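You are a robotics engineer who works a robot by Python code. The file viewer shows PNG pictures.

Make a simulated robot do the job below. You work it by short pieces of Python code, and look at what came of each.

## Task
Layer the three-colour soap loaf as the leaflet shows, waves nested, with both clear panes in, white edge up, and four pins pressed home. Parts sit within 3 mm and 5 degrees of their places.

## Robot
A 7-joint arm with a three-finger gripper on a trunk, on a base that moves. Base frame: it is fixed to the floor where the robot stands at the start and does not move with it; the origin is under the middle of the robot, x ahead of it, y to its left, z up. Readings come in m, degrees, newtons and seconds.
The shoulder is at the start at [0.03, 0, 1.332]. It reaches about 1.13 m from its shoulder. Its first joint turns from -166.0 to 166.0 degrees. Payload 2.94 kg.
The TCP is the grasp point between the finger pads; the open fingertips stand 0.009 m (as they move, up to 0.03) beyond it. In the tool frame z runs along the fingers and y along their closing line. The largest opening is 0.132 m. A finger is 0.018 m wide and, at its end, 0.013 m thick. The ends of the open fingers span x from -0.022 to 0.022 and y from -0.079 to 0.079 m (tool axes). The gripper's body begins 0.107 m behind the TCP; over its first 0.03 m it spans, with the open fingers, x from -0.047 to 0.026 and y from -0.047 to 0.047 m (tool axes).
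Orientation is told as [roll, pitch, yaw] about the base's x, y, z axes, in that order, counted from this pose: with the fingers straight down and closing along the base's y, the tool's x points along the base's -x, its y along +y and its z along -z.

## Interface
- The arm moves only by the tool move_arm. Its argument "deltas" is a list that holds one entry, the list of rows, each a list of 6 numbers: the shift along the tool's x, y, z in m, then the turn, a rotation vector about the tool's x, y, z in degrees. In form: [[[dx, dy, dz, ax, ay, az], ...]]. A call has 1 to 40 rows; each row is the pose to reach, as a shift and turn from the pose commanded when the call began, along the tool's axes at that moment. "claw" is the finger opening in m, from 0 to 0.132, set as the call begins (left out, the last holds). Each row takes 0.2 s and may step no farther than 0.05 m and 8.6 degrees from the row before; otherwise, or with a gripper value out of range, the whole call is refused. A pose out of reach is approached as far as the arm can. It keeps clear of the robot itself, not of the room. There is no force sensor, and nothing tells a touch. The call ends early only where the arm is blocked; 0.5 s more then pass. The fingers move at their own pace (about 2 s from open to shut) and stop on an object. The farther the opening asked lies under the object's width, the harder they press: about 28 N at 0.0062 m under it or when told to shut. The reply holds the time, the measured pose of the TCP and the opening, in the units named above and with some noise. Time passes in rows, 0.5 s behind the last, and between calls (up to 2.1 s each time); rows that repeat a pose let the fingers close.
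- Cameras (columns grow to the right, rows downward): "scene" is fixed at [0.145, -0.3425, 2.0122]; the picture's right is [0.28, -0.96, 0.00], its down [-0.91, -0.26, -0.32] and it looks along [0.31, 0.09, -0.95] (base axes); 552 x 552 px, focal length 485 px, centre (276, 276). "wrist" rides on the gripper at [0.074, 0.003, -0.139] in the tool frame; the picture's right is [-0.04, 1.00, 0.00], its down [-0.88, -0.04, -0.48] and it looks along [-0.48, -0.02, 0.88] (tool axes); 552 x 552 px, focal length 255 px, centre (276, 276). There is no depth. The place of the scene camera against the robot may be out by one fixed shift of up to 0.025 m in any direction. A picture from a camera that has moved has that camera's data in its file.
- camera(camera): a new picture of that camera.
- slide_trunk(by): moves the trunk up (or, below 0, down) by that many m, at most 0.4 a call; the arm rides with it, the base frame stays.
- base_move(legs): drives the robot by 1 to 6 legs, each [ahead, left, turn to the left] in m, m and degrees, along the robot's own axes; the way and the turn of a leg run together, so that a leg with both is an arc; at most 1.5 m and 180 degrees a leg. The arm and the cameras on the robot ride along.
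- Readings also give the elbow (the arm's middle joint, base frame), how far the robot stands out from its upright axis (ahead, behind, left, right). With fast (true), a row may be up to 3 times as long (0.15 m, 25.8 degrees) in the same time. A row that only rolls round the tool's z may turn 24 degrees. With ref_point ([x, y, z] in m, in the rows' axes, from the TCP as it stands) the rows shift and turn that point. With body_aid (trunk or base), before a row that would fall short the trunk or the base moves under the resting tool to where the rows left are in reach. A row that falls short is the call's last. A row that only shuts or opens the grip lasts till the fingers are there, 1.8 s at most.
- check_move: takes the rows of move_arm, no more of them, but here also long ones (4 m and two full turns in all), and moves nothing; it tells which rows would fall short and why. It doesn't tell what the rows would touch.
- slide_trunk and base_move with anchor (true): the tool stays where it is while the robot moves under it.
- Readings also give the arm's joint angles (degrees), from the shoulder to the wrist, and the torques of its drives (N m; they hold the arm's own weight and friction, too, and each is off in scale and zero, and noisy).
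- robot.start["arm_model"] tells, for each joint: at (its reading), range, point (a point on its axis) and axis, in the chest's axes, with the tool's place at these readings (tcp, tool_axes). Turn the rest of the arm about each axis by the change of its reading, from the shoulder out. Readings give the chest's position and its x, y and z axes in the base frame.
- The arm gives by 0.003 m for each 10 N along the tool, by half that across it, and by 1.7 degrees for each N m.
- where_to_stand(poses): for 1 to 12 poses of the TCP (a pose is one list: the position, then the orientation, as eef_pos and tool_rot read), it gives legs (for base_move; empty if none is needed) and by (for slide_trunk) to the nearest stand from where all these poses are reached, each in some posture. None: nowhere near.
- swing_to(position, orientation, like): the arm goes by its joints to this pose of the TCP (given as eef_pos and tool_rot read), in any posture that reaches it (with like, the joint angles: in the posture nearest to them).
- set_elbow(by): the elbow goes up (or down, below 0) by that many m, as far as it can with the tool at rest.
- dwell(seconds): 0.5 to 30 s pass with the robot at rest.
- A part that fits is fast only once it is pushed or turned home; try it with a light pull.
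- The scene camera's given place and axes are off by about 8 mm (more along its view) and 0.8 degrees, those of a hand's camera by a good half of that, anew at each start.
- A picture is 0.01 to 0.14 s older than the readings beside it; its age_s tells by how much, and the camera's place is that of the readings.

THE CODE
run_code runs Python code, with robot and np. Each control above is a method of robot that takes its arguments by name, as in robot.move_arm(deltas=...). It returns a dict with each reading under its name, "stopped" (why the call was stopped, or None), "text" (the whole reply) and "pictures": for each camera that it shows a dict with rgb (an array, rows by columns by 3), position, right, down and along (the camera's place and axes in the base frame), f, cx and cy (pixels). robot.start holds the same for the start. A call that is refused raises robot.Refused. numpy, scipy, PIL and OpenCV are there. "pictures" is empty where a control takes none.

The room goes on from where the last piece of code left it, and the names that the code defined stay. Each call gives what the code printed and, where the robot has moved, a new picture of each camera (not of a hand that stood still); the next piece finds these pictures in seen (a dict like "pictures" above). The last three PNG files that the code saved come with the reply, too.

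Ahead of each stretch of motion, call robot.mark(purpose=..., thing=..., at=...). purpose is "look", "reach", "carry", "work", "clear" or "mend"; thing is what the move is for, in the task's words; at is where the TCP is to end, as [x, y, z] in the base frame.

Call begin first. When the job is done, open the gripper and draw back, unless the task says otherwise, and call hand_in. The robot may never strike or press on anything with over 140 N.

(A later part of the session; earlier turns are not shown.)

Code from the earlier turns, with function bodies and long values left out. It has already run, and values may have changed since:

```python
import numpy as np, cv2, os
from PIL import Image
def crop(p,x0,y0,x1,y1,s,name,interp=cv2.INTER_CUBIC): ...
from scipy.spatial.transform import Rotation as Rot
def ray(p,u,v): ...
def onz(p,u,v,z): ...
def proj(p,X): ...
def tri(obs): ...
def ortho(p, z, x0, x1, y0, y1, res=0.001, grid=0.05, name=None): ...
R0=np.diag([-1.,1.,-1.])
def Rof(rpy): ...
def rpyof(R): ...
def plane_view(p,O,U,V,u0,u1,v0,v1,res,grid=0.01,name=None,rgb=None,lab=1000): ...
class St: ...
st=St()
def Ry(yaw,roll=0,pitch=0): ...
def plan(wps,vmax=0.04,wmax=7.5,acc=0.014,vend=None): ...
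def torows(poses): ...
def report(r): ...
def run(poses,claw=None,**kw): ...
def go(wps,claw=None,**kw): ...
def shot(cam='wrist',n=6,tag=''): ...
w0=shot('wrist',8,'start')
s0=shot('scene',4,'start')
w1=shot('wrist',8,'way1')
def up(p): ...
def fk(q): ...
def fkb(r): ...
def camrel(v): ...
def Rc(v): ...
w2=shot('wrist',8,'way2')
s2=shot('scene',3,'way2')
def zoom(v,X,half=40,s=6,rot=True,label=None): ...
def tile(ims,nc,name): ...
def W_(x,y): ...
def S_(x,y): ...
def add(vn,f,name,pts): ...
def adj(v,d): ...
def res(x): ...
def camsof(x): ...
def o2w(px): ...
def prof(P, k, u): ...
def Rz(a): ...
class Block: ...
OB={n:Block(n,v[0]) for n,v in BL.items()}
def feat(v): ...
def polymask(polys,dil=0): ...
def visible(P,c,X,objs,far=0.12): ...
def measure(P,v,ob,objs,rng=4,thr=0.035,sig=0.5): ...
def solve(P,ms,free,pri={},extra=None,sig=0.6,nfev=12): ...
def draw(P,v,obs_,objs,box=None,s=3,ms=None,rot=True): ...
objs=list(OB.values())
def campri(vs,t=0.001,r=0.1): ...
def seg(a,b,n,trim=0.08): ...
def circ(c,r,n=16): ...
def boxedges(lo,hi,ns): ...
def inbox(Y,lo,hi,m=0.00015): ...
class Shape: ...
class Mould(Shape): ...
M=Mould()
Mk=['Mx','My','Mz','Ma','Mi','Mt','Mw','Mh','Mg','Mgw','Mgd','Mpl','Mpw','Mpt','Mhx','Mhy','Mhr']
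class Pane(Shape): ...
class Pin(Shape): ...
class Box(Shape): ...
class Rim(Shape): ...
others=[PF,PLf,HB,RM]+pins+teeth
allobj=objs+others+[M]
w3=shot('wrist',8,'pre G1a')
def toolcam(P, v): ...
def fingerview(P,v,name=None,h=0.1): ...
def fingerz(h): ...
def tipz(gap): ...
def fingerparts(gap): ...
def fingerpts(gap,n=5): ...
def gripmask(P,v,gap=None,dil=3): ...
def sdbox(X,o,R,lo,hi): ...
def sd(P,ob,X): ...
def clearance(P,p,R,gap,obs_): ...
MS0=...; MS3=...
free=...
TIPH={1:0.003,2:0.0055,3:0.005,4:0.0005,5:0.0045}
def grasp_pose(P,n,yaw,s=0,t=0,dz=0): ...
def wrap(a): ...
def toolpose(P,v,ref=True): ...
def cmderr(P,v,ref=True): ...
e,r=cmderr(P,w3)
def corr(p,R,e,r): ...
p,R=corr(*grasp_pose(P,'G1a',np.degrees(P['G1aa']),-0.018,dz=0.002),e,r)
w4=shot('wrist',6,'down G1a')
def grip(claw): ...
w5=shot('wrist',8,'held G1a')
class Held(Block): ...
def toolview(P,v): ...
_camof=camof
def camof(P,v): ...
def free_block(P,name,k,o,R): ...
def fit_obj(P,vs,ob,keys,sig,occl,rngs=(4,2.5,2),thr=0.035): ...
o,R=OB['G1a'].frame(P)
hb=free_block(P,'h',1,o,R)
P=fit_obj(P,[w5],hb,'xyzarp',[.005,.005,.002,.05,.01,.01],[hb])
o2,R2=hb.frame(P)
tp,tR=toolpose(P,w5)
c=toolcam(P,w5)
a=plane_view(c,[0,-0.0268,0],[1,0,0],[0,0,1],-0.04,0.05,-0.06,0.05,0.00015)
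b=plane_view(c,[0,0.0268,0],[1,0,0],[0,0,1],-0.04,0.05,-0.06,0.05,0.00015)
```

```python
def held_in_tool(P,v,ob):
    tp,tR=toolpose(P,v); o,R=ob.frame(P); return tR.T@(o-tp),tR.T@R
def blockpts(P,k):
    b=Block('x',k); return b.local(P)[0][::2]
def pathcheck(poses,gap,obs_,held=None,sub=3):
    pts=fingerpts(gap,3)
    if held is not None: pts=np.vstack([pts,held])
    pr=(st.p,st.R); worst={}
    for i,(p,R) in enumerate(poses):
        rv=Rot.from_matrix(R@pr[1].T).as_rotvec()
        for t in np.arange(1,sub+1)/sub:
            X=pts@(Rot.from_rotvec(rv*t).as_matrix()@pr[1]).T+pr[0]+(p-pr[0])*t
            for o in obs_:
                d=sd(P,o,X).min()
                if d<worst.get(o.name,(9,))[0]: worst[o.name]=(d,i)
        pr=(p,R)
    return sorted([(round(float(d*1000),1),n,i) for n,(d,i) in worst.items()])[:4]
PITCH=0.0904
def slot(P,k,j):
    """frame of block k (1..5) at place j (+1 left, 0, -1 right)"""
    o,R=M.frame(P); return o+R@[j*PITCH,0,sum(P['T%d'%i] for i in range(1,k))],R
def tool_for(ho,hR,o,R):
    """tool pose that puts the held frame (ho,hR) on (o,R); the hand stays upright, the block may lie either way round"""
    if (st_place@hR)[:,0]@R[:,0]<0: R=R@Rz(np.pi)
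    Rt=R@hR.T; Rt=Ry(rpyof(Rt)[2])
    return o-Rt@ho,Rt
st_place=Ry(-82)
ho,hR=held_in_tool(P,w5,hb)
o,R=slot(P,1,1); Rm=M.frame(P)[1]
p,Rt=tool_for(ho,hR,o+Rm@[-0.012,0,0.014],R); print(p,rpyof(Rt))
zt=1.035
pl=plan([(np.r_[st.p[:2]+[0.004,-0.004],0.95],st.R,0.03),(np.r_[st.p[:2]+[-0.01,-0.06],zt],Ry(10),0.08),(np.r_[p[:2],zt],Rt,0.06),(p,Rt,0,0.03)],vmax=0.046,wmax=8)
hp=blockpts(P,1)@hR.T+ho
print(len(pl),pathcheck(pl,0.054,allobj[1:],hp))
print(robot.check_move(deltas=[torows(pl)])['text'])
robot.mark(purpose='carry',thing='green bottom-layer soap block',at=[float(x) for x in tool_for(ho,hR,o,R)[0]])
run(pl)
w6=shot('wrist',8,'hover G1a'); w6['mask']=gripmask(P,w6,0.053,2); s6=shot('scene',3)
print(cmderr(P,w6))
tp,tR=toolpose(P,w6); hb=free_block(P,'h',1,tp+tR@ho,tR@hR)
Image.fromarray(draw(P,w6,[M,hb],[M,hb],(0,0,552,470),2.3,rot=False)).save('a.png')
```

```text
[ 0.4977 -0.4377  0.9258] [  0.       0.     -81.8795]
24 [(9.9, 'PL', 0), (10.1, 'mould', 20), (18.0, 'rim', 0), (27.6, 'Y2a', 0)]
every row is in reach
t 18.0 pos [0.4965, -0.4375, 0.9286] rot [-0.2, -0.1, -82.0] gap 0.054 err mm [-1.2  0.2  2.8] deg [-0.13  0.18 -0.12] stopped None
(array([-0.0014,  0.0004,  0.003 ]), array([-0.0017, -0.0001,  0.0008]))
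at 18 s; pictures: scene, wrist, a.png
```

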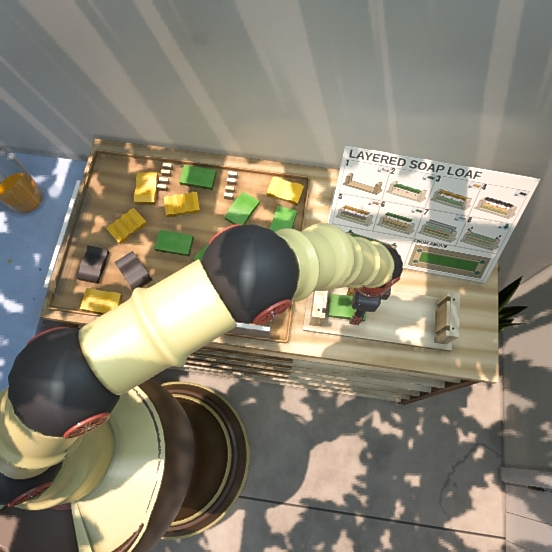

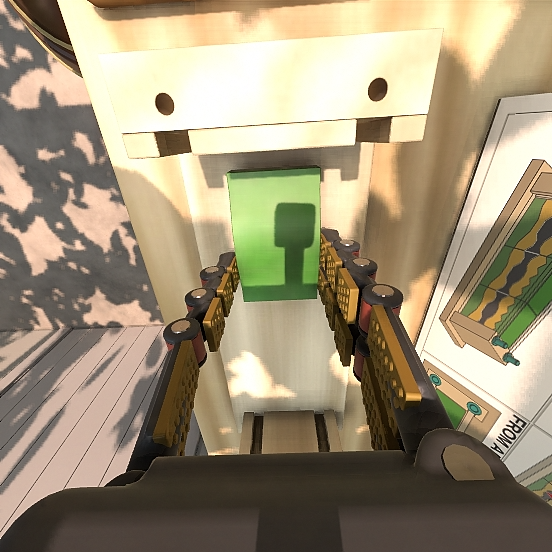

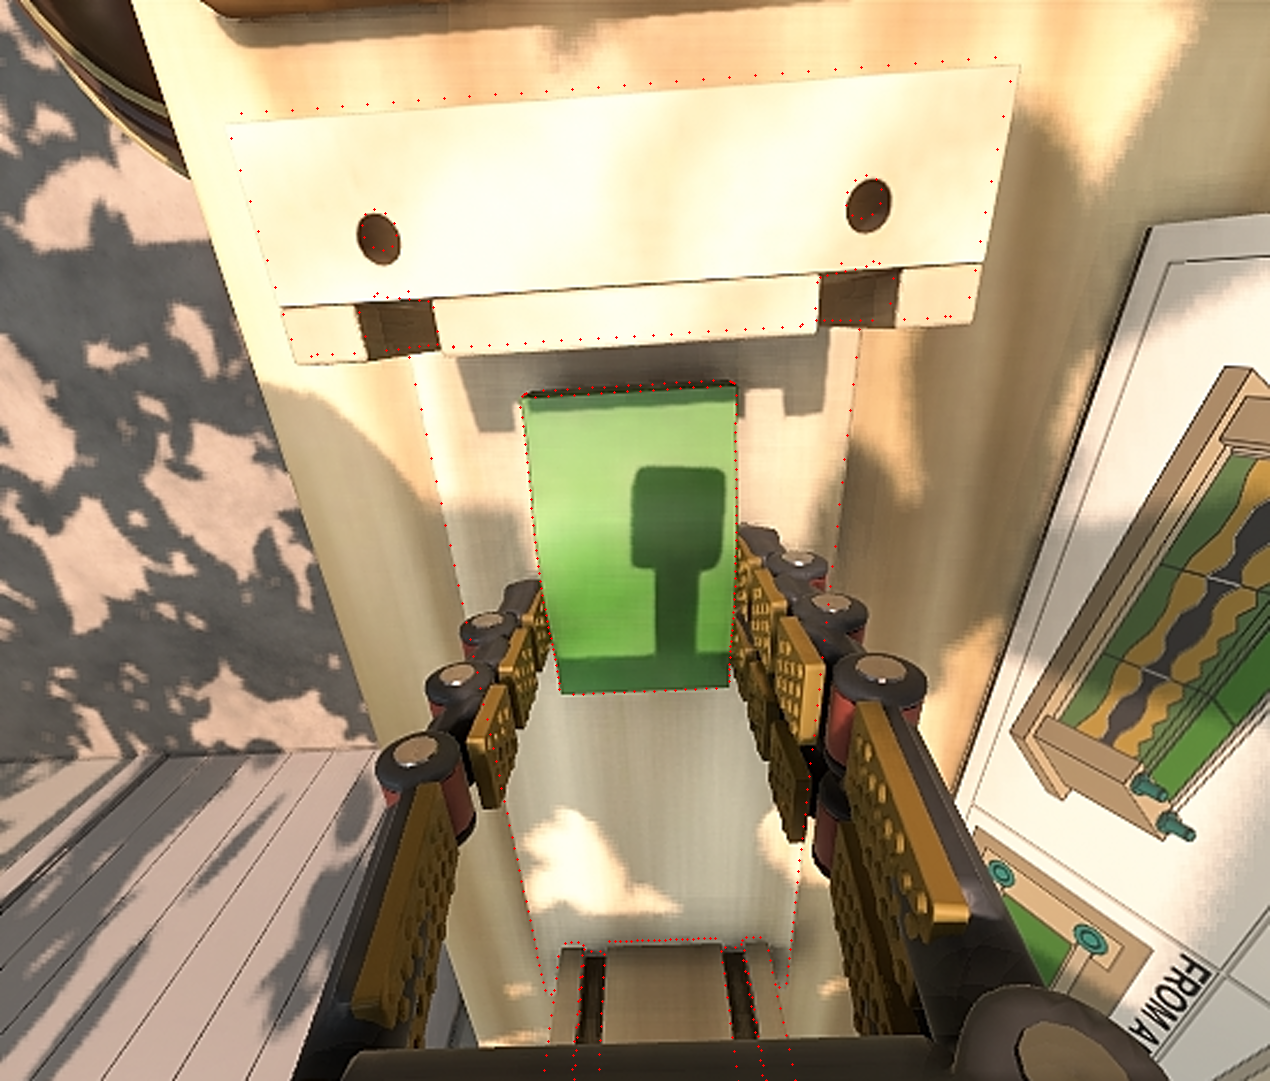

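```python
w4['mask']=gripmask(P,w4)
MS0=[m for m in MS0 if m['ob'] is not M]
MS4=[m for o in objs[1:] for m in [measure(P,w4,o,allobj,2.5)] if m]
for rng in(4,2.5,2):
    MSM=[m for v in (w0,w1,s2,w6) for m in [measure(P,v,M,[M,hb] if v is w6 else [M],rng if v is w6 else 2,thr=0.02)] if m]
    pri=campri([w0,w1,w2,w3,w4,w6],0.0004,0.06); free=list(pri)
    pri.update({k:(P[k],0.002) for k in Mk}); pri.update(mtx=(0.002,0.002),mty=(0,0.0005))
    free+=Mk+[n+k for n in list(OB)+['G1o'] for k in 'xy']+['zf','mrx','mry','mrz','mtx','mty']+['sc'+k for k in('tx','ty','tz','rx','ry','rz')]
    P=solve(P,MS0+MS3+MS4+MSM,free,pri,nfev=4)
print({k:round(float(P[k])*1000,1) for k in free if k[:3] not in OB},np.degrees(P['Ma']))
Image.fromarray(draw(P,w6,[M],[M,hb],(80,10,470,220),3.3,rot=False)).save('a.png')
Image.fromarray(draw(P,w6,[M],[M,hb],(200,350,380,460),7,rot=False)).save('b.png')
crop(w6,405,140,552,460,4,'c.png')
```

```text
{'v0tx': 0.2, 'v0rx': 1.1, 'v0ty': 0.4, 'v0ry': -1.4, 'v0tz': 0.5, 'v0rz': 1.0, 'v2tx': 0.3, 'v2rx': 0.5, 'v2ty': -0.3, 'v2ry': -0.3, 'v2tz': 0.4, 'v2rz': 0.4, 'v4tx': -0.2, 'v4rx': -0.4, 'v4ty': 0.4, 'v4ry': 0.9, 'v4tz': -0.1, 'v4rz': 0.4, 'v6tx': 0.1, 'v6rx': -0.5, 'v6ty': -0.4, 'v6ry': 0.0, 'v6tz': -0.4, 'v6rz': -0.3, 'v8tx': -0.0, 'v8rx': -0.7, 'v8ty': -0.2, 'v8ry': -0.5, 'v8tz': 0.1, 'v8rz': -0.8, 'v10tx': -0.2, 'v10rx': 0.7, 'v10ty': 0.1, 'v10ry': 0.3, 'v10tz': -0.6, 'v10rz': -0.7, 'Mx': 505.8, 'My': -499.3, 'Mz': 877.5, 'Ma': 1710.7, 'Mi': 136.6, 'Mt': 29.1, 'Mw': 51.8, 'Mh': 86.2, 'Mg': 34.4, 'Mgw': 11.5, 'Mgd': 8.5, 'Mpl': 179.8, 'Mpw': 64.4, 'Mpt': 14.6, 'Mhx': 152.2, 'Mhy': 34.3, 'Mhr': 2.8, 'G1ox': 689.8, 'G1oy': 266.4, 'zf': 866.0, 'mrx': 4.5, 'mry': -8.3, 'mrz': 11.0, 'mtx': 2.7, 'mty': -0.4, 'sctx': 6.5, 'scty': 9.2, 'sctz': 20.1, 'scrx':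 -4.5, 'scry': -2.2, 'scrz': 1.8} 98.01863881461264
at 18 s; pictures: a.png, b.png, c.png
```

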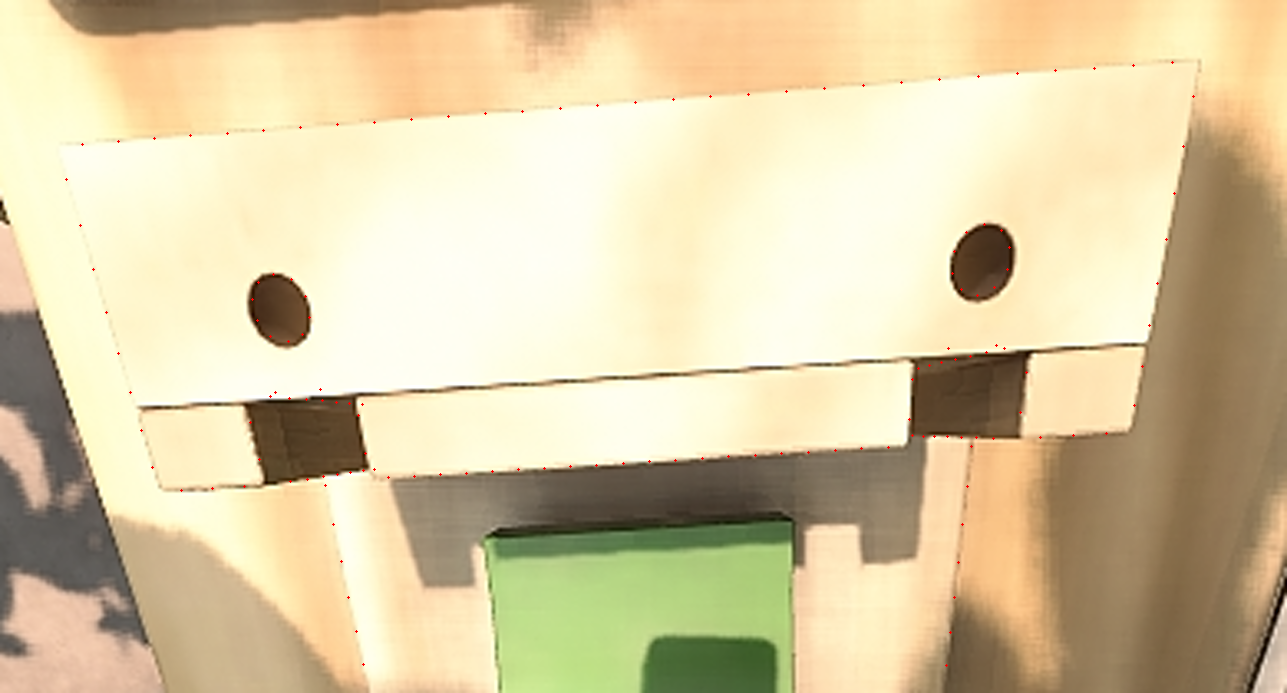

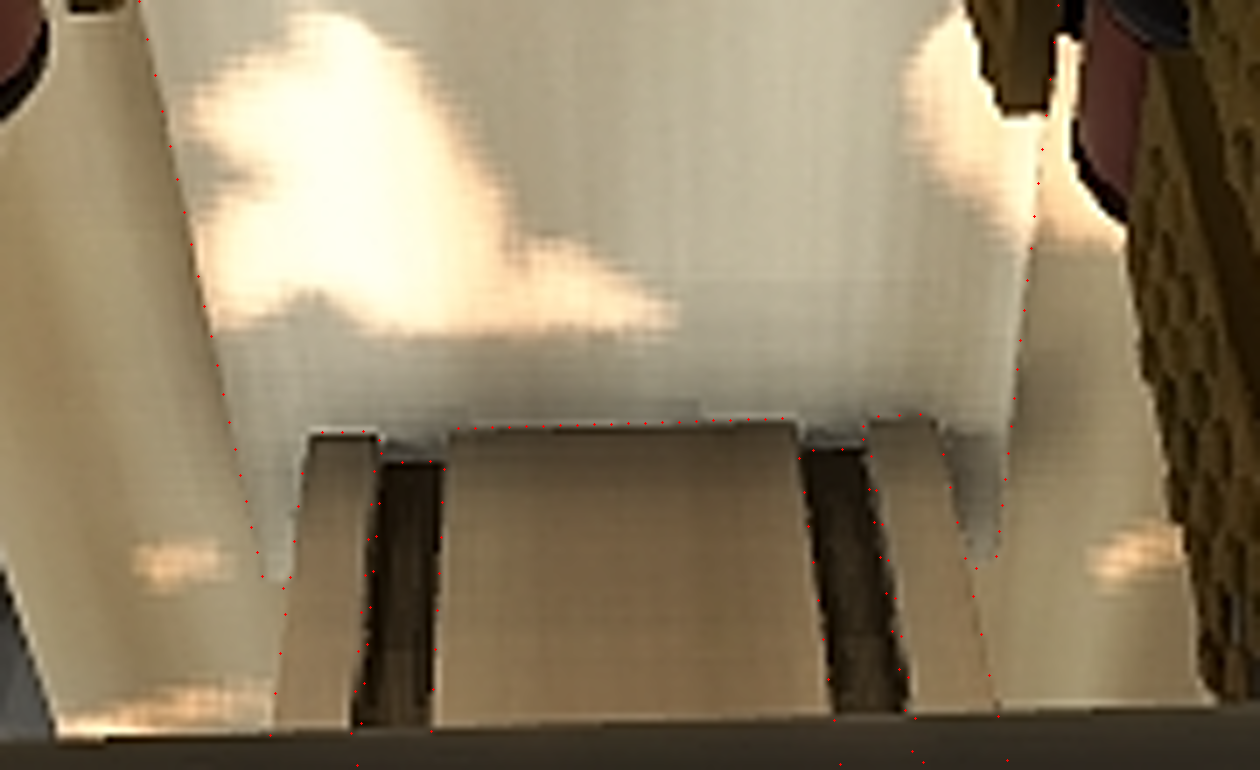

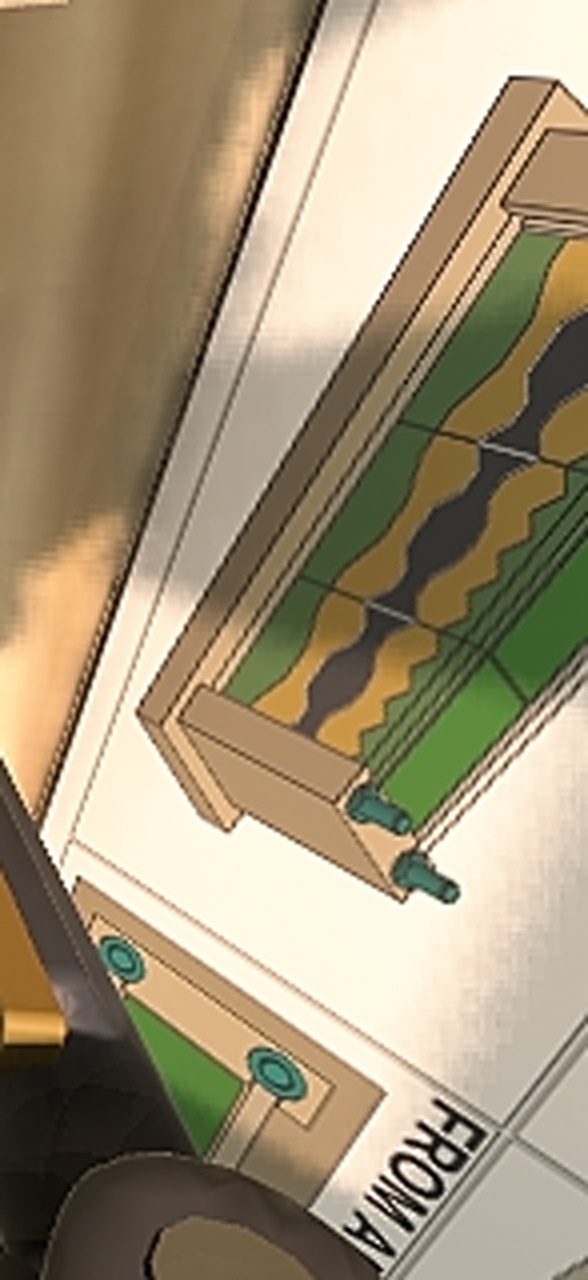

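```python
def mlocal(s,P):
    i,t,w,h,g,gw,gd,h2=[P[k] for k in('Mi','Mt','Mw','Mh','Mg','Mgw','Mgd','Mh2')]
    l=boxedges((-P['Mpl'],-P['Mpw'],-P['Mpt']),(P['Mpl'],P['Mpw'],0),(50,20,2))
    for sg in(-1,1):
        pl=[(i+gd,-w),(i,-w),(i,-g-gw/2),(i+gd,-g-gw/2),(i+gd,-g+gw/2),(i,-g+gw/2),(i,g-gw/2),(i+gd,g-gw/2),(i+gd,g+gw/2),(i,g+gw/2),(i,w),(i+gd,w)]
        ns=[3,4,3,3,3,24,3,3,3,4,3]
        for k in range(11):
            a=pl[k];b=pl[k+1]
            for z in((0,) if k in(3,7) else (0,h2)): l.append(seg((sg*a[0],a[1],z),(sg*b[0],b[1],z),ns[k],0.8/(ns[k]+0.6)))
            if k: l.append(seg((sg*a[0],a[1],0),(sg*a[0],a[1],h2),14))
        pl=[(i+gd,w),(i+t,w),(i+t,-w),(i+gd,-w),(i+gd,w)]; ns=[8,30,8,30]
        for k in range(4):
            a=pl[k];b=pl[k+1]
            for z in((h,) if k==3 else (0,h)): l.append(seg((sg*a[0],a[1],z),(sg*b[0],b[1],z),ns[k],0.8/(ns[k]+0.6)))
            if k in(1,2): l.append(seg((sg*a[0],a[1],0),(sg*a[0],a[1],h),14))
        for sy in(-1,1): l.append(circ((sg*P['Mhx'],sy*P['Mhy'],h),P['Mhr'],14))
    return l
def minside(s,P,X):
    o,R=s.frame(P); Y=(X-o)@R; A=Y.copy(); A[...,:2]=np.abs(A[...,:2])
    i,t,w,h,g,gw,gd,h2=[P[k] for k in('Mi','Mt','Mw','Mh','Mg','Mgw','Mgd','Mh2')]
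    return inbox(Y,(-P['Mpl'],-P['Mpw'],-P['Mpt']),(P['Mpl'],P['Mpw'],0))|inbox(A,(i+gd,-1,-0.001),(i+t,w,h))|(inbox(A,(i,-1,-0.001),(i+gd+0.001,w,h2))&~inbox(A,(0,g-gw/2,-1),(i+gd+0.002,g+gw/2,1),-0.00015))
Mould.local=mlocal; Mould.inside=minside
P['Mh2']=P['Mh']-0.0015; P['Mgd']=0.008; P['Mpt']=0.012; Mk.append('Mh2')
for rng in(3,2):
    MSM=[m for v in (w0,w1,s2,w6) for m in [measure(P,v,M,[M,hb] if v is w6 else [M],rng if v is w6 else 2,thr=0.02)] if m]
    pri=campri([w6],0.0004,0.06); pri.update({k:(P[k],0.002) for k in Mk})
    P=solve(P,MSM,list(pri),pri,nfev=6)
print({k:round(float(P[k])*1000,1) for k in pri},np.degrees(P['Ma']))
tp,tR=toolpose(P,w6); hb=free_block(P,'h',1,tp+tR@ho,tR@hR)
P=fit_obj(P,[w6],hb,'xyzarp',[.003,.003,.0007,.02,.004,.004],[hb,M]); print(fit_obj.q)
ho6,hR6=held_in_tool(P,w6,hb); print(ho6-ho,np.degrees(Rot.from_matrix(hR6@hR.T).as_rotvec()))
def inM(P,ob):
    o,R=ob.frame(P); mo,mR=M.frame(P); Rr=mR.T@R
    if Rr[0,0]<0: Rr=Rr@Rz(np.pi)
    return np.round(mR.T@(o-mo)*1000,1),np.round(np.degrees(Rot.from_matrix(Rr).as_rotvec()),2)
print(inM(P,hb))
PITCH=0.0903
e,r=cmderr(P,w6); print(e,np.degrees(r))
o,R=slot(P,1,1); p,Rt=corr(*tool_for(ho6,hR6,o+[0,0,-0.0003],R),e,r); print(p-st.p)
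go([(p+[0,0,0.008],Rt,0.005,0.015),(p,Rt,0,0.006)])
w7=shot('wrist',6,'set G1a'); w7['mask']=gripmask(P,w7,0.053,2)
def localize(P,v,occl,obs_=None,t=0.0006,r=0.06,rngs=(3,2)):
    pri=campri([v],t,r)
    for rng in rngs:
        ms=[m for o in (obs_ or [M]) for m in [measure(P,v,o,occl,rng,thr=0.02)] if m]
        P=solve(P,ms,list(pri),pri)
    localize.d=np.round([P[k]*1000 for k in pri if k[-2]=='t'],1)
    return P
P=localize(P,w7,[M,hb]); print(localize.d,cmderr(P,w7))
tp,tR=toolpose(P,w7); hb=free_block(P,'h',1,tp+tR@ho6,tR@hR6)
P=fit_obj(P,[w7],hb,'xyzarp',[.003,.003,.001,.02,.004,.004],[hb,M]); print(fit_obj.q,inM(P,hb),held_in_tool(P,w7,hb)[0]-ho6)
Image.fromarray(draw(P,w7,[M,hb],[M,hb],(60,20,490,400),3,rot=False)).save('a.png')
```

```text
{'v10tx': -0.2, 'v10rx': 0.9, 'v10ty': 0.1, 'v10ry': 0.3, 'v10tz': -0.6, 'v10rz': -0.7, 'Mx': 505.9, 'My': -499.3, 'Mz': 877.5, 'Ma': 1710.7, 'Mi': 136.6, 'Mt': 29.1, 'Mw': 51.8, 'Mh': 86.3, 'Mg': 34.5, 'Mgw': 11.5, 'Mgd': 8.0, 'Mpl': 179.8, 'Mpw': 64.4, 'Mpt': 14.6, 'Mhx': 152.0, 'Mhy': 34.5, 'Mhr': 3.0, 'Mh2': 86.1} 98.0186756841223
(82, 0.36)
[ 0.0006 -0.0003 -0.    ] [0.0033 0.1221 0.0116]
(array([80.3,  1.5, 15.7]), array([ 0.08, -0.4 , -0.01]))
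[-0.0016  0.0007  0.0023] [-0.0499  0.0108  0.0073]
[ 0.0001  0.0101 -0.016 ]
t 18.8 pos [0.4969, -0.4258, 0.9127] rot [-0.2, 0.0, -82.0] gap 0.054 err mm [-0.9  1.8  2.9] deg [-0.08  0.21 -0.13] stopped None
[-0.2 -0.  -0.1] (array([-0.0009,  0.0012,  0.0041]), array([-0.0013,  0.0007, -0.0001]))
(44, 0.25) (array([91.2, -0.9,  2.1]), array([ 0.1 , -0.43, -0.06])) [ 0.0005  0.0001 -0.0007]
at 19 s; pictures: scene, wrist, a.png
```

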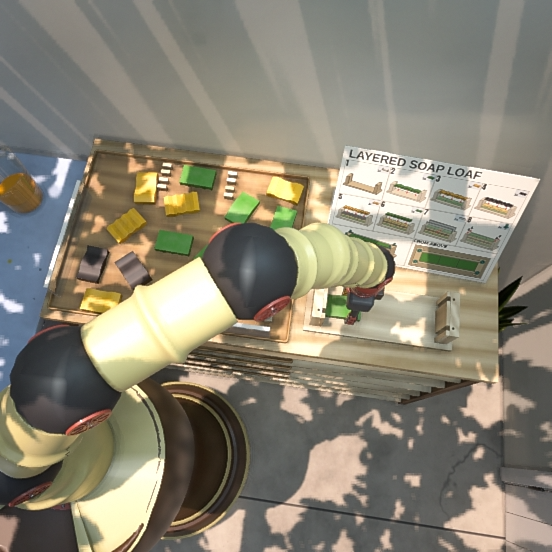

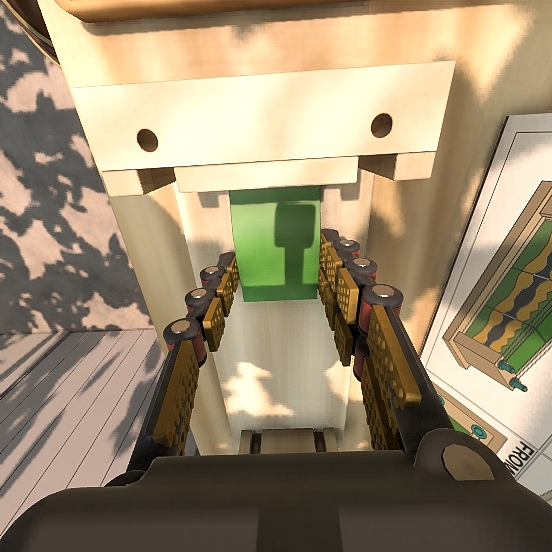

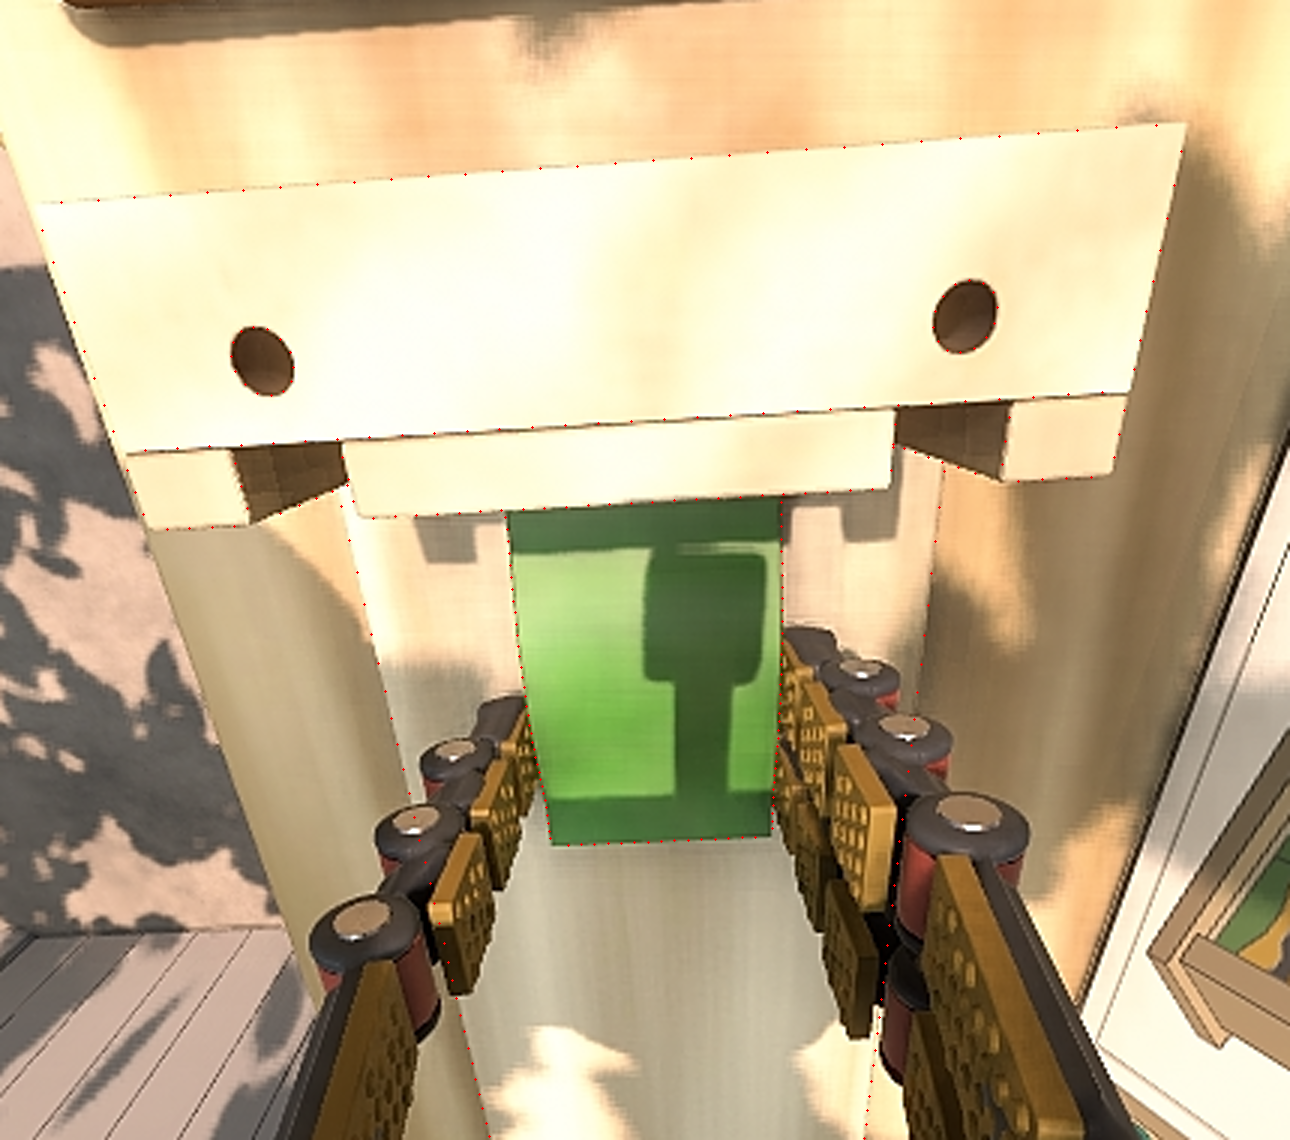

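```python
for l in st.log[-4:]: print(l['r']['joint torques'],l['r']['joint angles'],l['r']['chest position'],l['r']['chest axes'][2])
robot.mark(purpose='clear',thing='green bottom-layer soap block',at=[float(x) for x in st.p+[0,0,0.1]])
p=st.p+Rm@[0,0.0005,-0.0012]
run([(p,st.R),(p,st.R)],0.066)
print(st.last['joint torques'])
w8=shot('wrist',6,'rel G1a'); w8['mask']=gripmask(P,w8)
P=localize(P,w8,[M,hb]); print(localize.d,cmderr(P,w8))
def seat(P,n,j):
    k=OB[n].k; o,R=slot(P,k,j); OB[n]=free_block(P,n+'m',k,o,R); OB[n].j=j; return OB[n]
b=seat(P,'G1a',1)
P=fit_obj(P,[w8],b,'xyza',[.003,.003,.0002,.02],[b,M]); print(fit_obj.q,inM(P,b))
```

```text
[-0.71, -29.35, -26.7, -13.12, 0.01, 0.23, -0.02] [-23.6, 49.9, 27.7, 66.2, -0.1, 35.7, 5.2] [0.0079, 0.0045, 1.3309] [0.006, 0.0032, 1.0]
[-0.61, -28.84, -26.35, -13.24, -0.07, 0.37, -0.04] [-23.6, 49.9, 27.7, 66.2, -0.2, 35.7, 5.2] [0.0079, 0.0047, 1.3309] [0.006, 0.0033, 1.0]
[-0.56, -27.52, -26.86, -13.16, 0.17, 0.26, -0.12] [43.3, 41.4, 31.8, 73.8, -0.2, 32.7, 38.8] [0.0062, -0.0027, 1.3302] [0.0046, -0.0028, 1.0]
[-0.26, -25.7, -24.47, -11.91, -0.14, 0.09, -0.06] [42.5, 42.1, 32.6, 74.0, -0.2, 31.2, 39.5] [0.0062, -0.0025, 1.3302] [0.0046, -0.0027, 1.0]
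t 20.1 pos [0.4962, -0.4279, 0.9118] rot [0.4, 0.1, -81.9] gap 0.0653 err mm [-1.1 -0.2  3.2] deg [ 0.11 -0.37 -0.04] stopped None
[-1.02, -26.68, -25.51, -11.68, 0.05, 0.13, -0.02]
[-0.2  0.2 -0.3] (array([-0.0013, -0.    ,  0.0025]), array([ 0.0033, -0.006 , -0.0006]))
(80, 0.42) (array([88.8, -0.5,  0.2]), array([ 0.  ,  0.  , -0.05]))
at 20 s; pictures: scene, wrist
```

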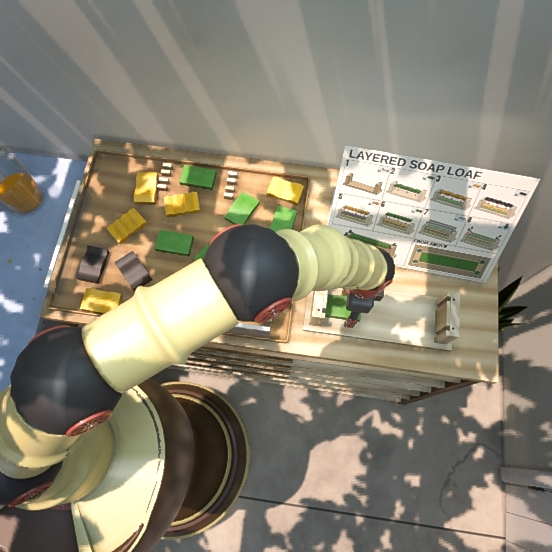

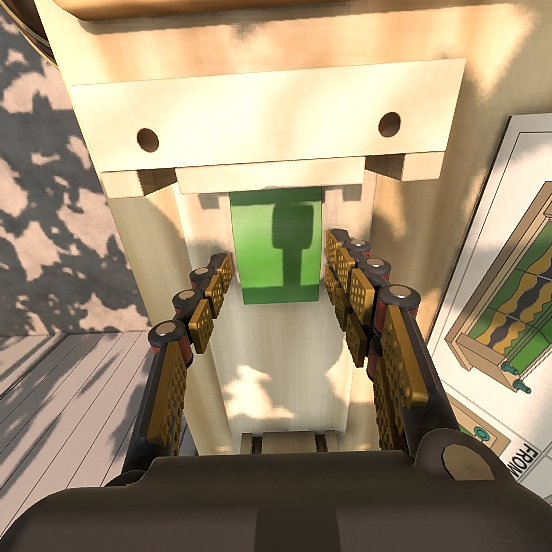

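```python
def scene_objs(): return list(OB.values())+others+[M]
ERR=[]
def note_err(P,v):
    e,r=cmderr(P,v); ERR.append((v['cp'].copy(),rpyof(v['cR'])[2],e,r)); return e,r
for v in(w1,w2,w3,w4,w6,w8): note_err(P,v)
def pred_err(p):
    X=np.array([a[0] for a in ERR]); E=np.array([np.r_[a[2],a[3]] for a in ERR]); mu=E.mean(0)
    kf=lambda A,B:np.exp(-0.5*((A[:,None]-B[None])**2).sum(2)/0.2**2)
    w=np.linalg.solve(kf(X,X)+0.15*np.eye(len(X)),kf(X,np.array(p)[None]))[:,0]
    e=mu+w@(E-mu); return e[:3],e[3:]
ZT=1.025
def route(p,R,zt=ZT,b0=0.06,b1=0.06,lift=None,vend=0.035):
    """up, over and down in one sweep"""
    a=np.r_[st.p[:2],zt]; w=[]
    if lift is not None: a[:2]+=lift
    return plan([(a,st.R,b0),(np.r_[p[:2],zt],R,b1),(p,R,0,vend)],vmax=0.046,wmax=8)
def approach(n,yaw,s=0,t=0,gap=0.068,up=0.035,thing='',zt=ZT,b0=0.06,b1=0.08,minc=3):
    global P
    g,R=grasp_pose(P,n,yaw,s,t); p,Rc_=corr(g+[0,0,up],R,*pred_err(g))
    pl=route(p,Rc_,zt,b0,b1); ck=pathcheck(pl,max(gap,st.claw),[o for o in scene_objs()]); print(len(pl),ck)
    assert ck[0][0]>minc
    t_=robot.check_move(deltas=[torows(pl)])['text']; assert t_.startswith('every'),t_
    robot.mark(purpose='reach',thing=thing,at=[float(x) for x in g])
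    run(pl,gap if abs(gap-st.claw)>0.003 else None)
    v=shot('wrist',6,'pre '+n); v['mask']=gripmask(P,v); sv=shot('scene',3,'pre '+n)
    return v,sv
def remeasure(v,n):
    global P
    old=np.array([P[n+k] for k in 'xya']); ob=OB[n]
    P=fit_obj(P,[v],ob,'xya',[.005,.005,.05],scene_objs(),rngs=(6,3,2))
    d=np.array([P[n+k] for k in 'xya'])-old
    e,r=note_err(P,v)
    print(n,'shift mm',np.round(d[:2]*1000,1),'deg',round(np.degrees(d[2]),2),'fit',fit_obj.q,'cmd err',np.round(e*1000,1),np.round(np.degrees(r),2))
    return d
v,sv=approach('G1c',-115.7,thing='green bottom-layer soap block')
remeasure(v,'G1c')
Image.fromarray(draw(P,v,scene_objs(),scene_objs(),(0,0,552,460),2.2,rot=False)).save('a.png')
Image.fromarray(draw(P,sv,[M,OB['G1a']],[M,OB['G1a']],(295,265,470,360),7)).save('b.png')
```

```text
15 [(6.2, 'G1am', 0), (18.0, 'G1c', 14), (28.9, 'mould', 4), (40.5, 'Y4c', 14)]
t 24.1 pos [0.5196, -0.0667, 0.9334] rot [0.2, -0.3, -115.7] gap 0.0653 err mm [-1.8  0.1  0.9] deg [-0.34 -0.04 -0.01] stopped None
G1c shift mm [0.6 0.4] deg 0.08 fit (122, 0.27) cmd err [-1.2 -0.1  1. ] [-0.34 -0.23  0.1 ]
at 24 s; pictures: scene, wrist, a.png, b.png
```

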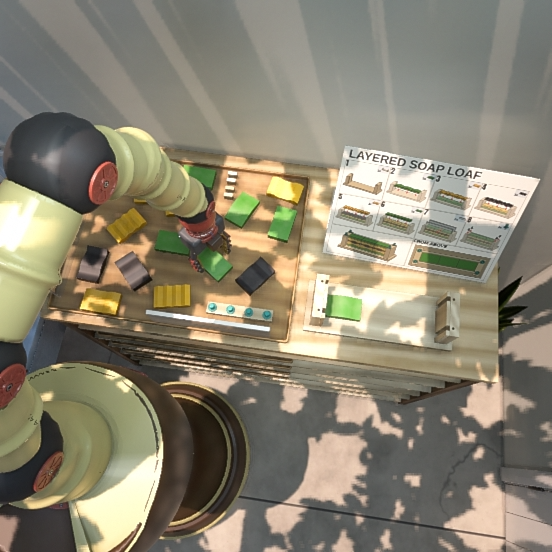

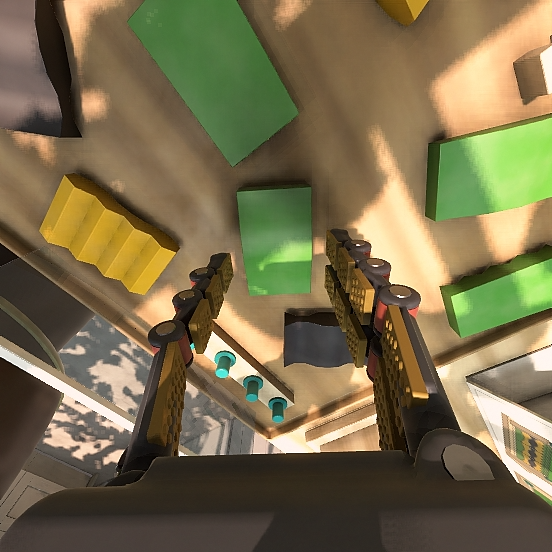

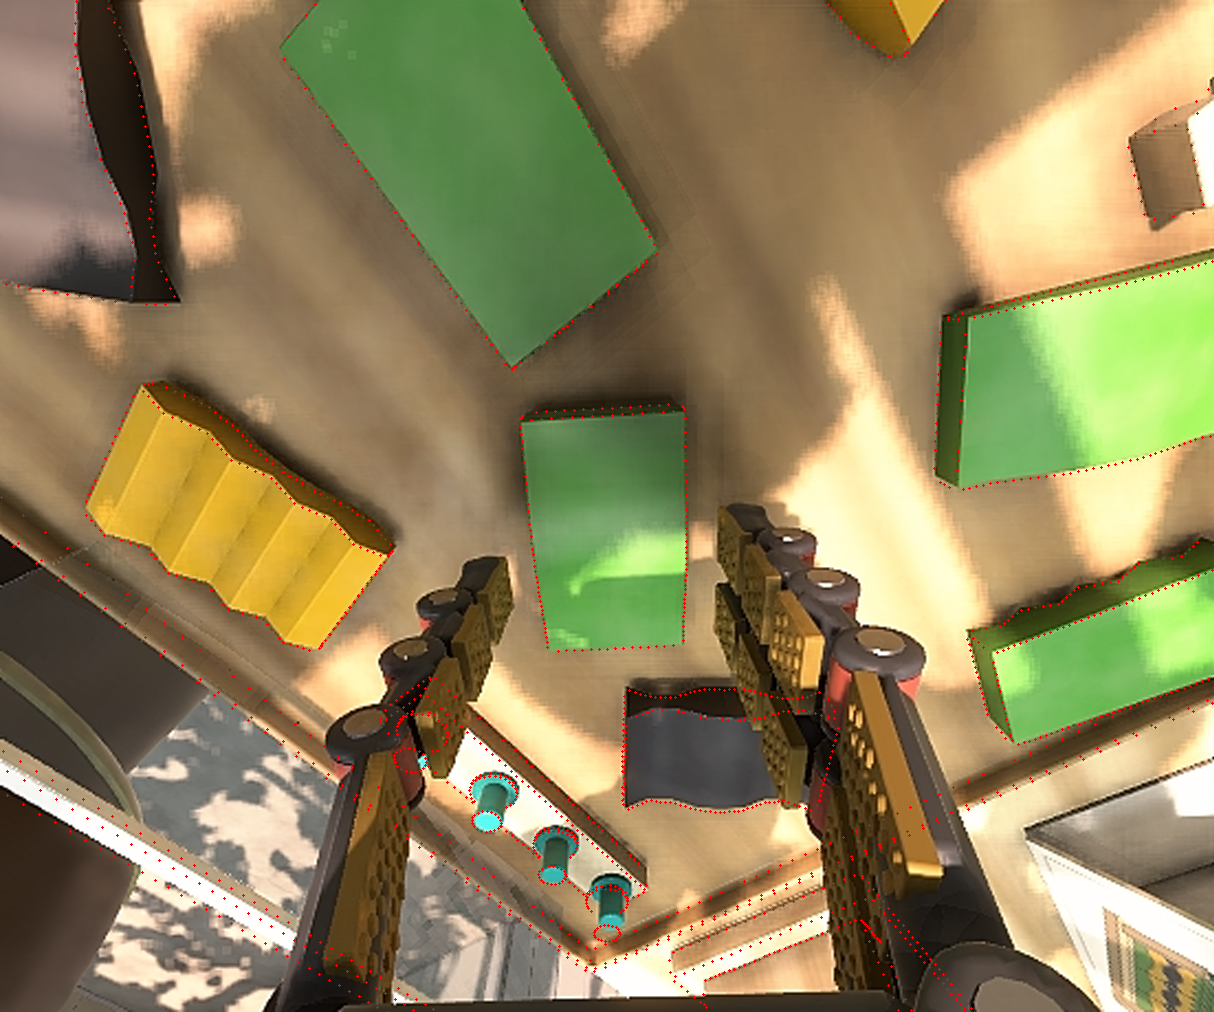

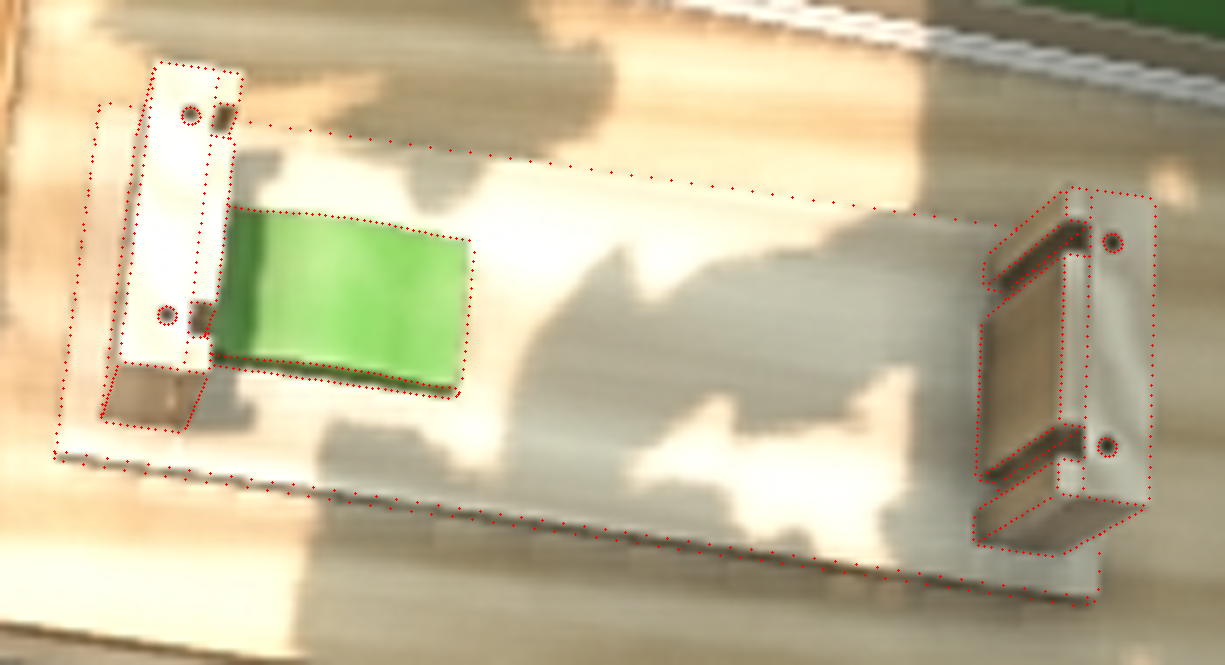

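```python
w9=v; s9=sv
traykeys=[n for n in OB if OB[n].mode=='tray']
MS9=[m for n in traykeys for m in [measure(P,w9,OB[n],scene_objs(),2.5)] if m]
for it in range(2):
    MSP=[m for vv in(w8,s9) for o in(OB['G1a'],M) for m in [measure(P,vv,o,[M,OB['G1a']],2,thr=0.02)] if m]
    pri=campri([w0,w1,w2,w3,w4,w6,w8,w9],0.0004,0.06); free=list(pri)
    pri.update(mtx=(0.002,0.002),mty=(0,0.0005))
    free+=['Mx','My','Mz','Mh','Mh2','Ma','Mi','L','W','T1','T2','T3','T4','T5']+['G1am'+k for k in 'xyza']+[n+k for n in list(OB)+['G1o'] for k in 'xya']+['zf','mrx','mry','mrz','mtx','mty']+['sc'+k for k in('tx','ty','tz','rx','ry','rz')]
    P=solve(P,MS0+MS3+MS4+MSM+MS9+MSP,free,pri,nfev=4,extra=lambda Q:np.array([(Q['G1amz']-Q['Mz'])/0.0003]))
print({k:round(float(P[k])*1000,1) for k in free if k[:3] not in OB},np.degrees(P['Ma']),inM(P,OB['G1a']))
```

```text
{'v0tx': 0.2, 'v0rx': 0.8, 'v0ty': 0.3, 'v0ry': -1.2, 'v0tz': 0.5, 'v0rz': 0.6, 'v2tx': 0.2, 'v2rx': 0.2, 'v2ty': -0.5, 'v2ry': -0.2, 'v2tz': 0.5, 'v2rz': 0.5, 'v4tx': -0.3, 'v4rx': -0.1, 'v4ty': 0.3, 'v4ry': 0.7, 'v4tz': -0.2, 'v4rz': 0.8, 'v6tx': 0.1, 'v6rx': -0.2, 'v6ty': -0.2, 'v6ry': 0.0, 'v6tz': -0.4, 'v6rz': -0.0, 'v8tx': 0.0, 'v8rx': -0.6, 'v8ty': -0.1, 'v8ry': -0.2, 'v8tz': 0.0, 'v8rz': -0.6, 'v10tx': 0.0, 'v10rx': 0.5, 'v10ty': -0.1, 'v10ry': 0.2, 'v10tz': -0.5, 'v10rz': -0.8, 'v13tx': -0.1, 'v13rx': 1.1, 'v13ty': 0.4, 'v13ry': 0.3, 'v13tz': -0.2, 'v13rz': -0.2, 'v14tx': -0.0, 'v14rx': -0.9, 'v14ty': -0.1, 'v14ry': 0.4, 'v14tz': 0.2, 'v14rz': -0.4, 'Mx': 506.1, 'My': -499.7, 'Mz': 877.9, 'Mh': 86.0, 'Mh2': 85.9, 'Ma': 1710.8, 'Mi': 136.6, 'L': 88.9, 'W': 53.9, 'T1': 14.9, 'T2': 15.3, 'T3': 20.4, 'T4': 9.0, 'T5': 17.8, 'G1ox': 690.1, 'G1oy': 266.8, 'G1oa': 283.6, 'zf': 865.4, 'mrx': 4.1, 'mry': -8.5, 'mrz': 10.7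, 'mtx': 2.6, 'mty': -0.3, 'sctx': 4.2, 'scty': 7.9, 'sctz': 19.8, 'scrx': -3.9, 'scry': -4.2, 'scrz': 2.2} 98.01911368078945 (array([89.7, -0.5,  0.4]), array([ 0.  ,  0.  , -0.13]))
at 24 s; pictures: none, as the robot has not moved
```

```python
P['Mz']+=0.0003;P['Mh']-=0.0003;P['Mh2']-=0.0003
def descend(n,yaw,v,s=0,t=0,dz=0,minc=1.0,gap=None):
    a=np.degrees(P[n+'a']); yaw=a+180*round((yaw-a)/180)
    g,R=grasp_pose(P,n,yaw,s,t,dz); ck=clearance(P,g,R,gap or st.claw,scene_objs()); print(ck); assert ck[0][0]>minc
    p,Rc_=corr(g,R,*cmderr(P,v))
    go([(p+[0,0,0.022],Rc_,0.01),(p,Rc_,0,0.015)],claw=gap)
def hold(n,claw=0.049):
    global P,hb
    grip(claw); gp=st.last['finger_gap']; assert 0.050<gp<0.057,gp
    v=shot('wrist',6,'held '+n); v['mask']=gripmask(P,v,0.053,2)
    o,R=OB[n].frame(P); tp,tR=toolpose(P,v)
    y=(tR.T@(o-tp))[1]; hb=free_block(P,'h',OB[n].k,o-tR[:,1]*y,R)
    P=fit_obj(P,[v],hb,'xyzarp',[.003,.002,.0007,.03,.01,.006],[hb])
    st.ho,st.hR=held_in_tool(P,v,hb); st.held=n
    print('held',fit_obj.q,np.round(st.ho*1000,1),np.round(np.degrees(Rot.from_matrix(hb.frame(P)[1]@R.T).as_rotvec()),2),'moved',np.round((hb.frame(P)[0]-o)*1000,1),'err',np.round(cmderr(P,v)[0]*1000,1))
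    return v
HOV={1:(-0.005,0.012),0:(-0.004,0.012),-1:(0.004,0.030)}
def carry(j,thing,zt=1.03,b0=0.07,b1=0.05,lift=None,pre=None,minc=2.5):
    global P,hb
    n=st.held;k=OB[n].k; o,R=slot(P,k,j); dx,dz=HOV[j]
    if j==-1: dz=P['T%d'%k]+0.012
    g,Rt=tool_for(st.ho,st.hR,o+R@[dx,0,dz],R); p,Rt=corr(g,Rt,*pred_err(g))
    if pre is None: pl=route(p,Rt,zt,b0,b1,lift,0.03)
    else: pl=plan(pre+[(np.r_[p[:2],zt],Rt,b1),(p,Rt,0,0.03)],vmax=0.046,wmax=8)
    ck=pathcheck(pl,0.054,[x for x in scene_objs() if x is not OB[n]],blockpts(P,k)@st.hR.T+st.ho); print(len(pl),ck)
    assert all(c[0]>minc or c[2]<=1 for c in ck)
    t_=robot.check_move(deltas=[torows(pl)])['text']; assert t_.startswith('every'),t_
    robot.mark(purpose='carry',thing=thing,at=[float(x) for x in tool_for(st.ho,st.hR,o,R)[0]])
    run(pl); st.j=j
    return athover()
def placed(): return [b for b in OB.values() if b.mode=='free']
def athover(tag='hover',note=True):
    global P,hb
    n=st.held;k=OB[n].k
    v=shot('wrist',6,tag+' '+n); v['mask']=gripmask(P,v,0.053,2)
    tp,tR=toolpose(P,v); hb=free_block(P,'h',k,tp+tR@st.ho,tR@st.hR)
    P=localize(P,v,[M,hb]+placed(),t=0.0004,r=0.05)
    tp,tR=toolpose(P,v); hb=free_block(P,'h',k,tp+tR@st.ho,tR@st.hR)
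    P=fit_obj(P,[v],hb,'xyzarp',[.002,.002,.0004,.02,.004,.004],[hb,M]+placed(),rngs=(3,2))
    ho,hR=held_in_tool(P,v,hb); print(tag,'loc',localize.d,'fit',fit_obj.q,'slip',np.round((ho-st.ho)*1000,1),np.round(np.degrees(Rot.from_matrix(hR@st.hR.T).as_rotvec()),2))
    e,r=note_err(P,v) if note else cmderr(P,v)
    a,b=inM(P,hb); print(' in mould',a-[0,0,sum(P['T%d'%i] for i in range(1,k))*1000],b,'cmd err',np.round(e*1000,1),np.round(np.degrees(r),2),st.last['joint torques'][1:4])
    st.ho2,st.hR2=ho,hR
    return v
def show(v,name='a.png',box=(60,20,490,450),s=2.6):
    ob=[M]+placed()+([hb] if st.held else [])
    Image.fromarray(draw(P,v,ob,ob,box,s,rot=False)).save(name)
P=fit_obj(P,[w9],OB['G1c'],'xya',[.005,.005,.05],scene_objs(),rngs=(2,))
descend('G1c',-115.7,w9)
hold('G1c')
v=carry(0,'green bottom-layer soap block'); show(v)
```

```text
[(6.1, 'G1c'), (28.9, 'Y4c'), (51.6, 'G5c')]
t 25.3 pos [0.5204, -0.0658, 0.8976] rot [-0.2, 0.2, -115.7] gap 0.0653 err mm [-0.6 -0.4  0.8] deg [-0.12 -0.12  0.11] stopped None
t 27.0 pos [0.5202, -0.0658, 0.8971] rot [-0.3, 0.1, -115.7] gap 0.0536 err mm [-0.8 -0.4  0.3] deg [-0.17  0.02  0.11] stopped None
held (85, 0.29) [-0.3 -0.4 31.7] [ 0.17 -0.07  0.14] moved [ 0.2 -0.5 -0.6] err [-0.6 -0.8 -0.2]
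18 [(5.4, 'G1am', 16), (15.1, 'G5c', 0), (30.9, 'D3c', 0), (34.0, 'mould', 8)]
t 31.8 pos [0.5065, -0.5032, 0.9226] rot [-0.1, -0.2, -81.9] gap 0.0536 err mm [-1.8  0.5  2.9] deg [-0.17 -0.06  0.09] stopped None
hover loc [-1.2 -0.2 -0.2] fit (86, 0.22) slip [-0.2 -0.   0.2] [-0.    0.05 -0.04]
 in mould [-4.1  0.7 13.9] [-0.18 -0.04  0.29] cmd err [-2.1  0.5  4.4] [-0.22 -0.22  0.24] [-29.32, -27.88, -14.35]
at 32 s; pictures: scene, wrist, a.png
```

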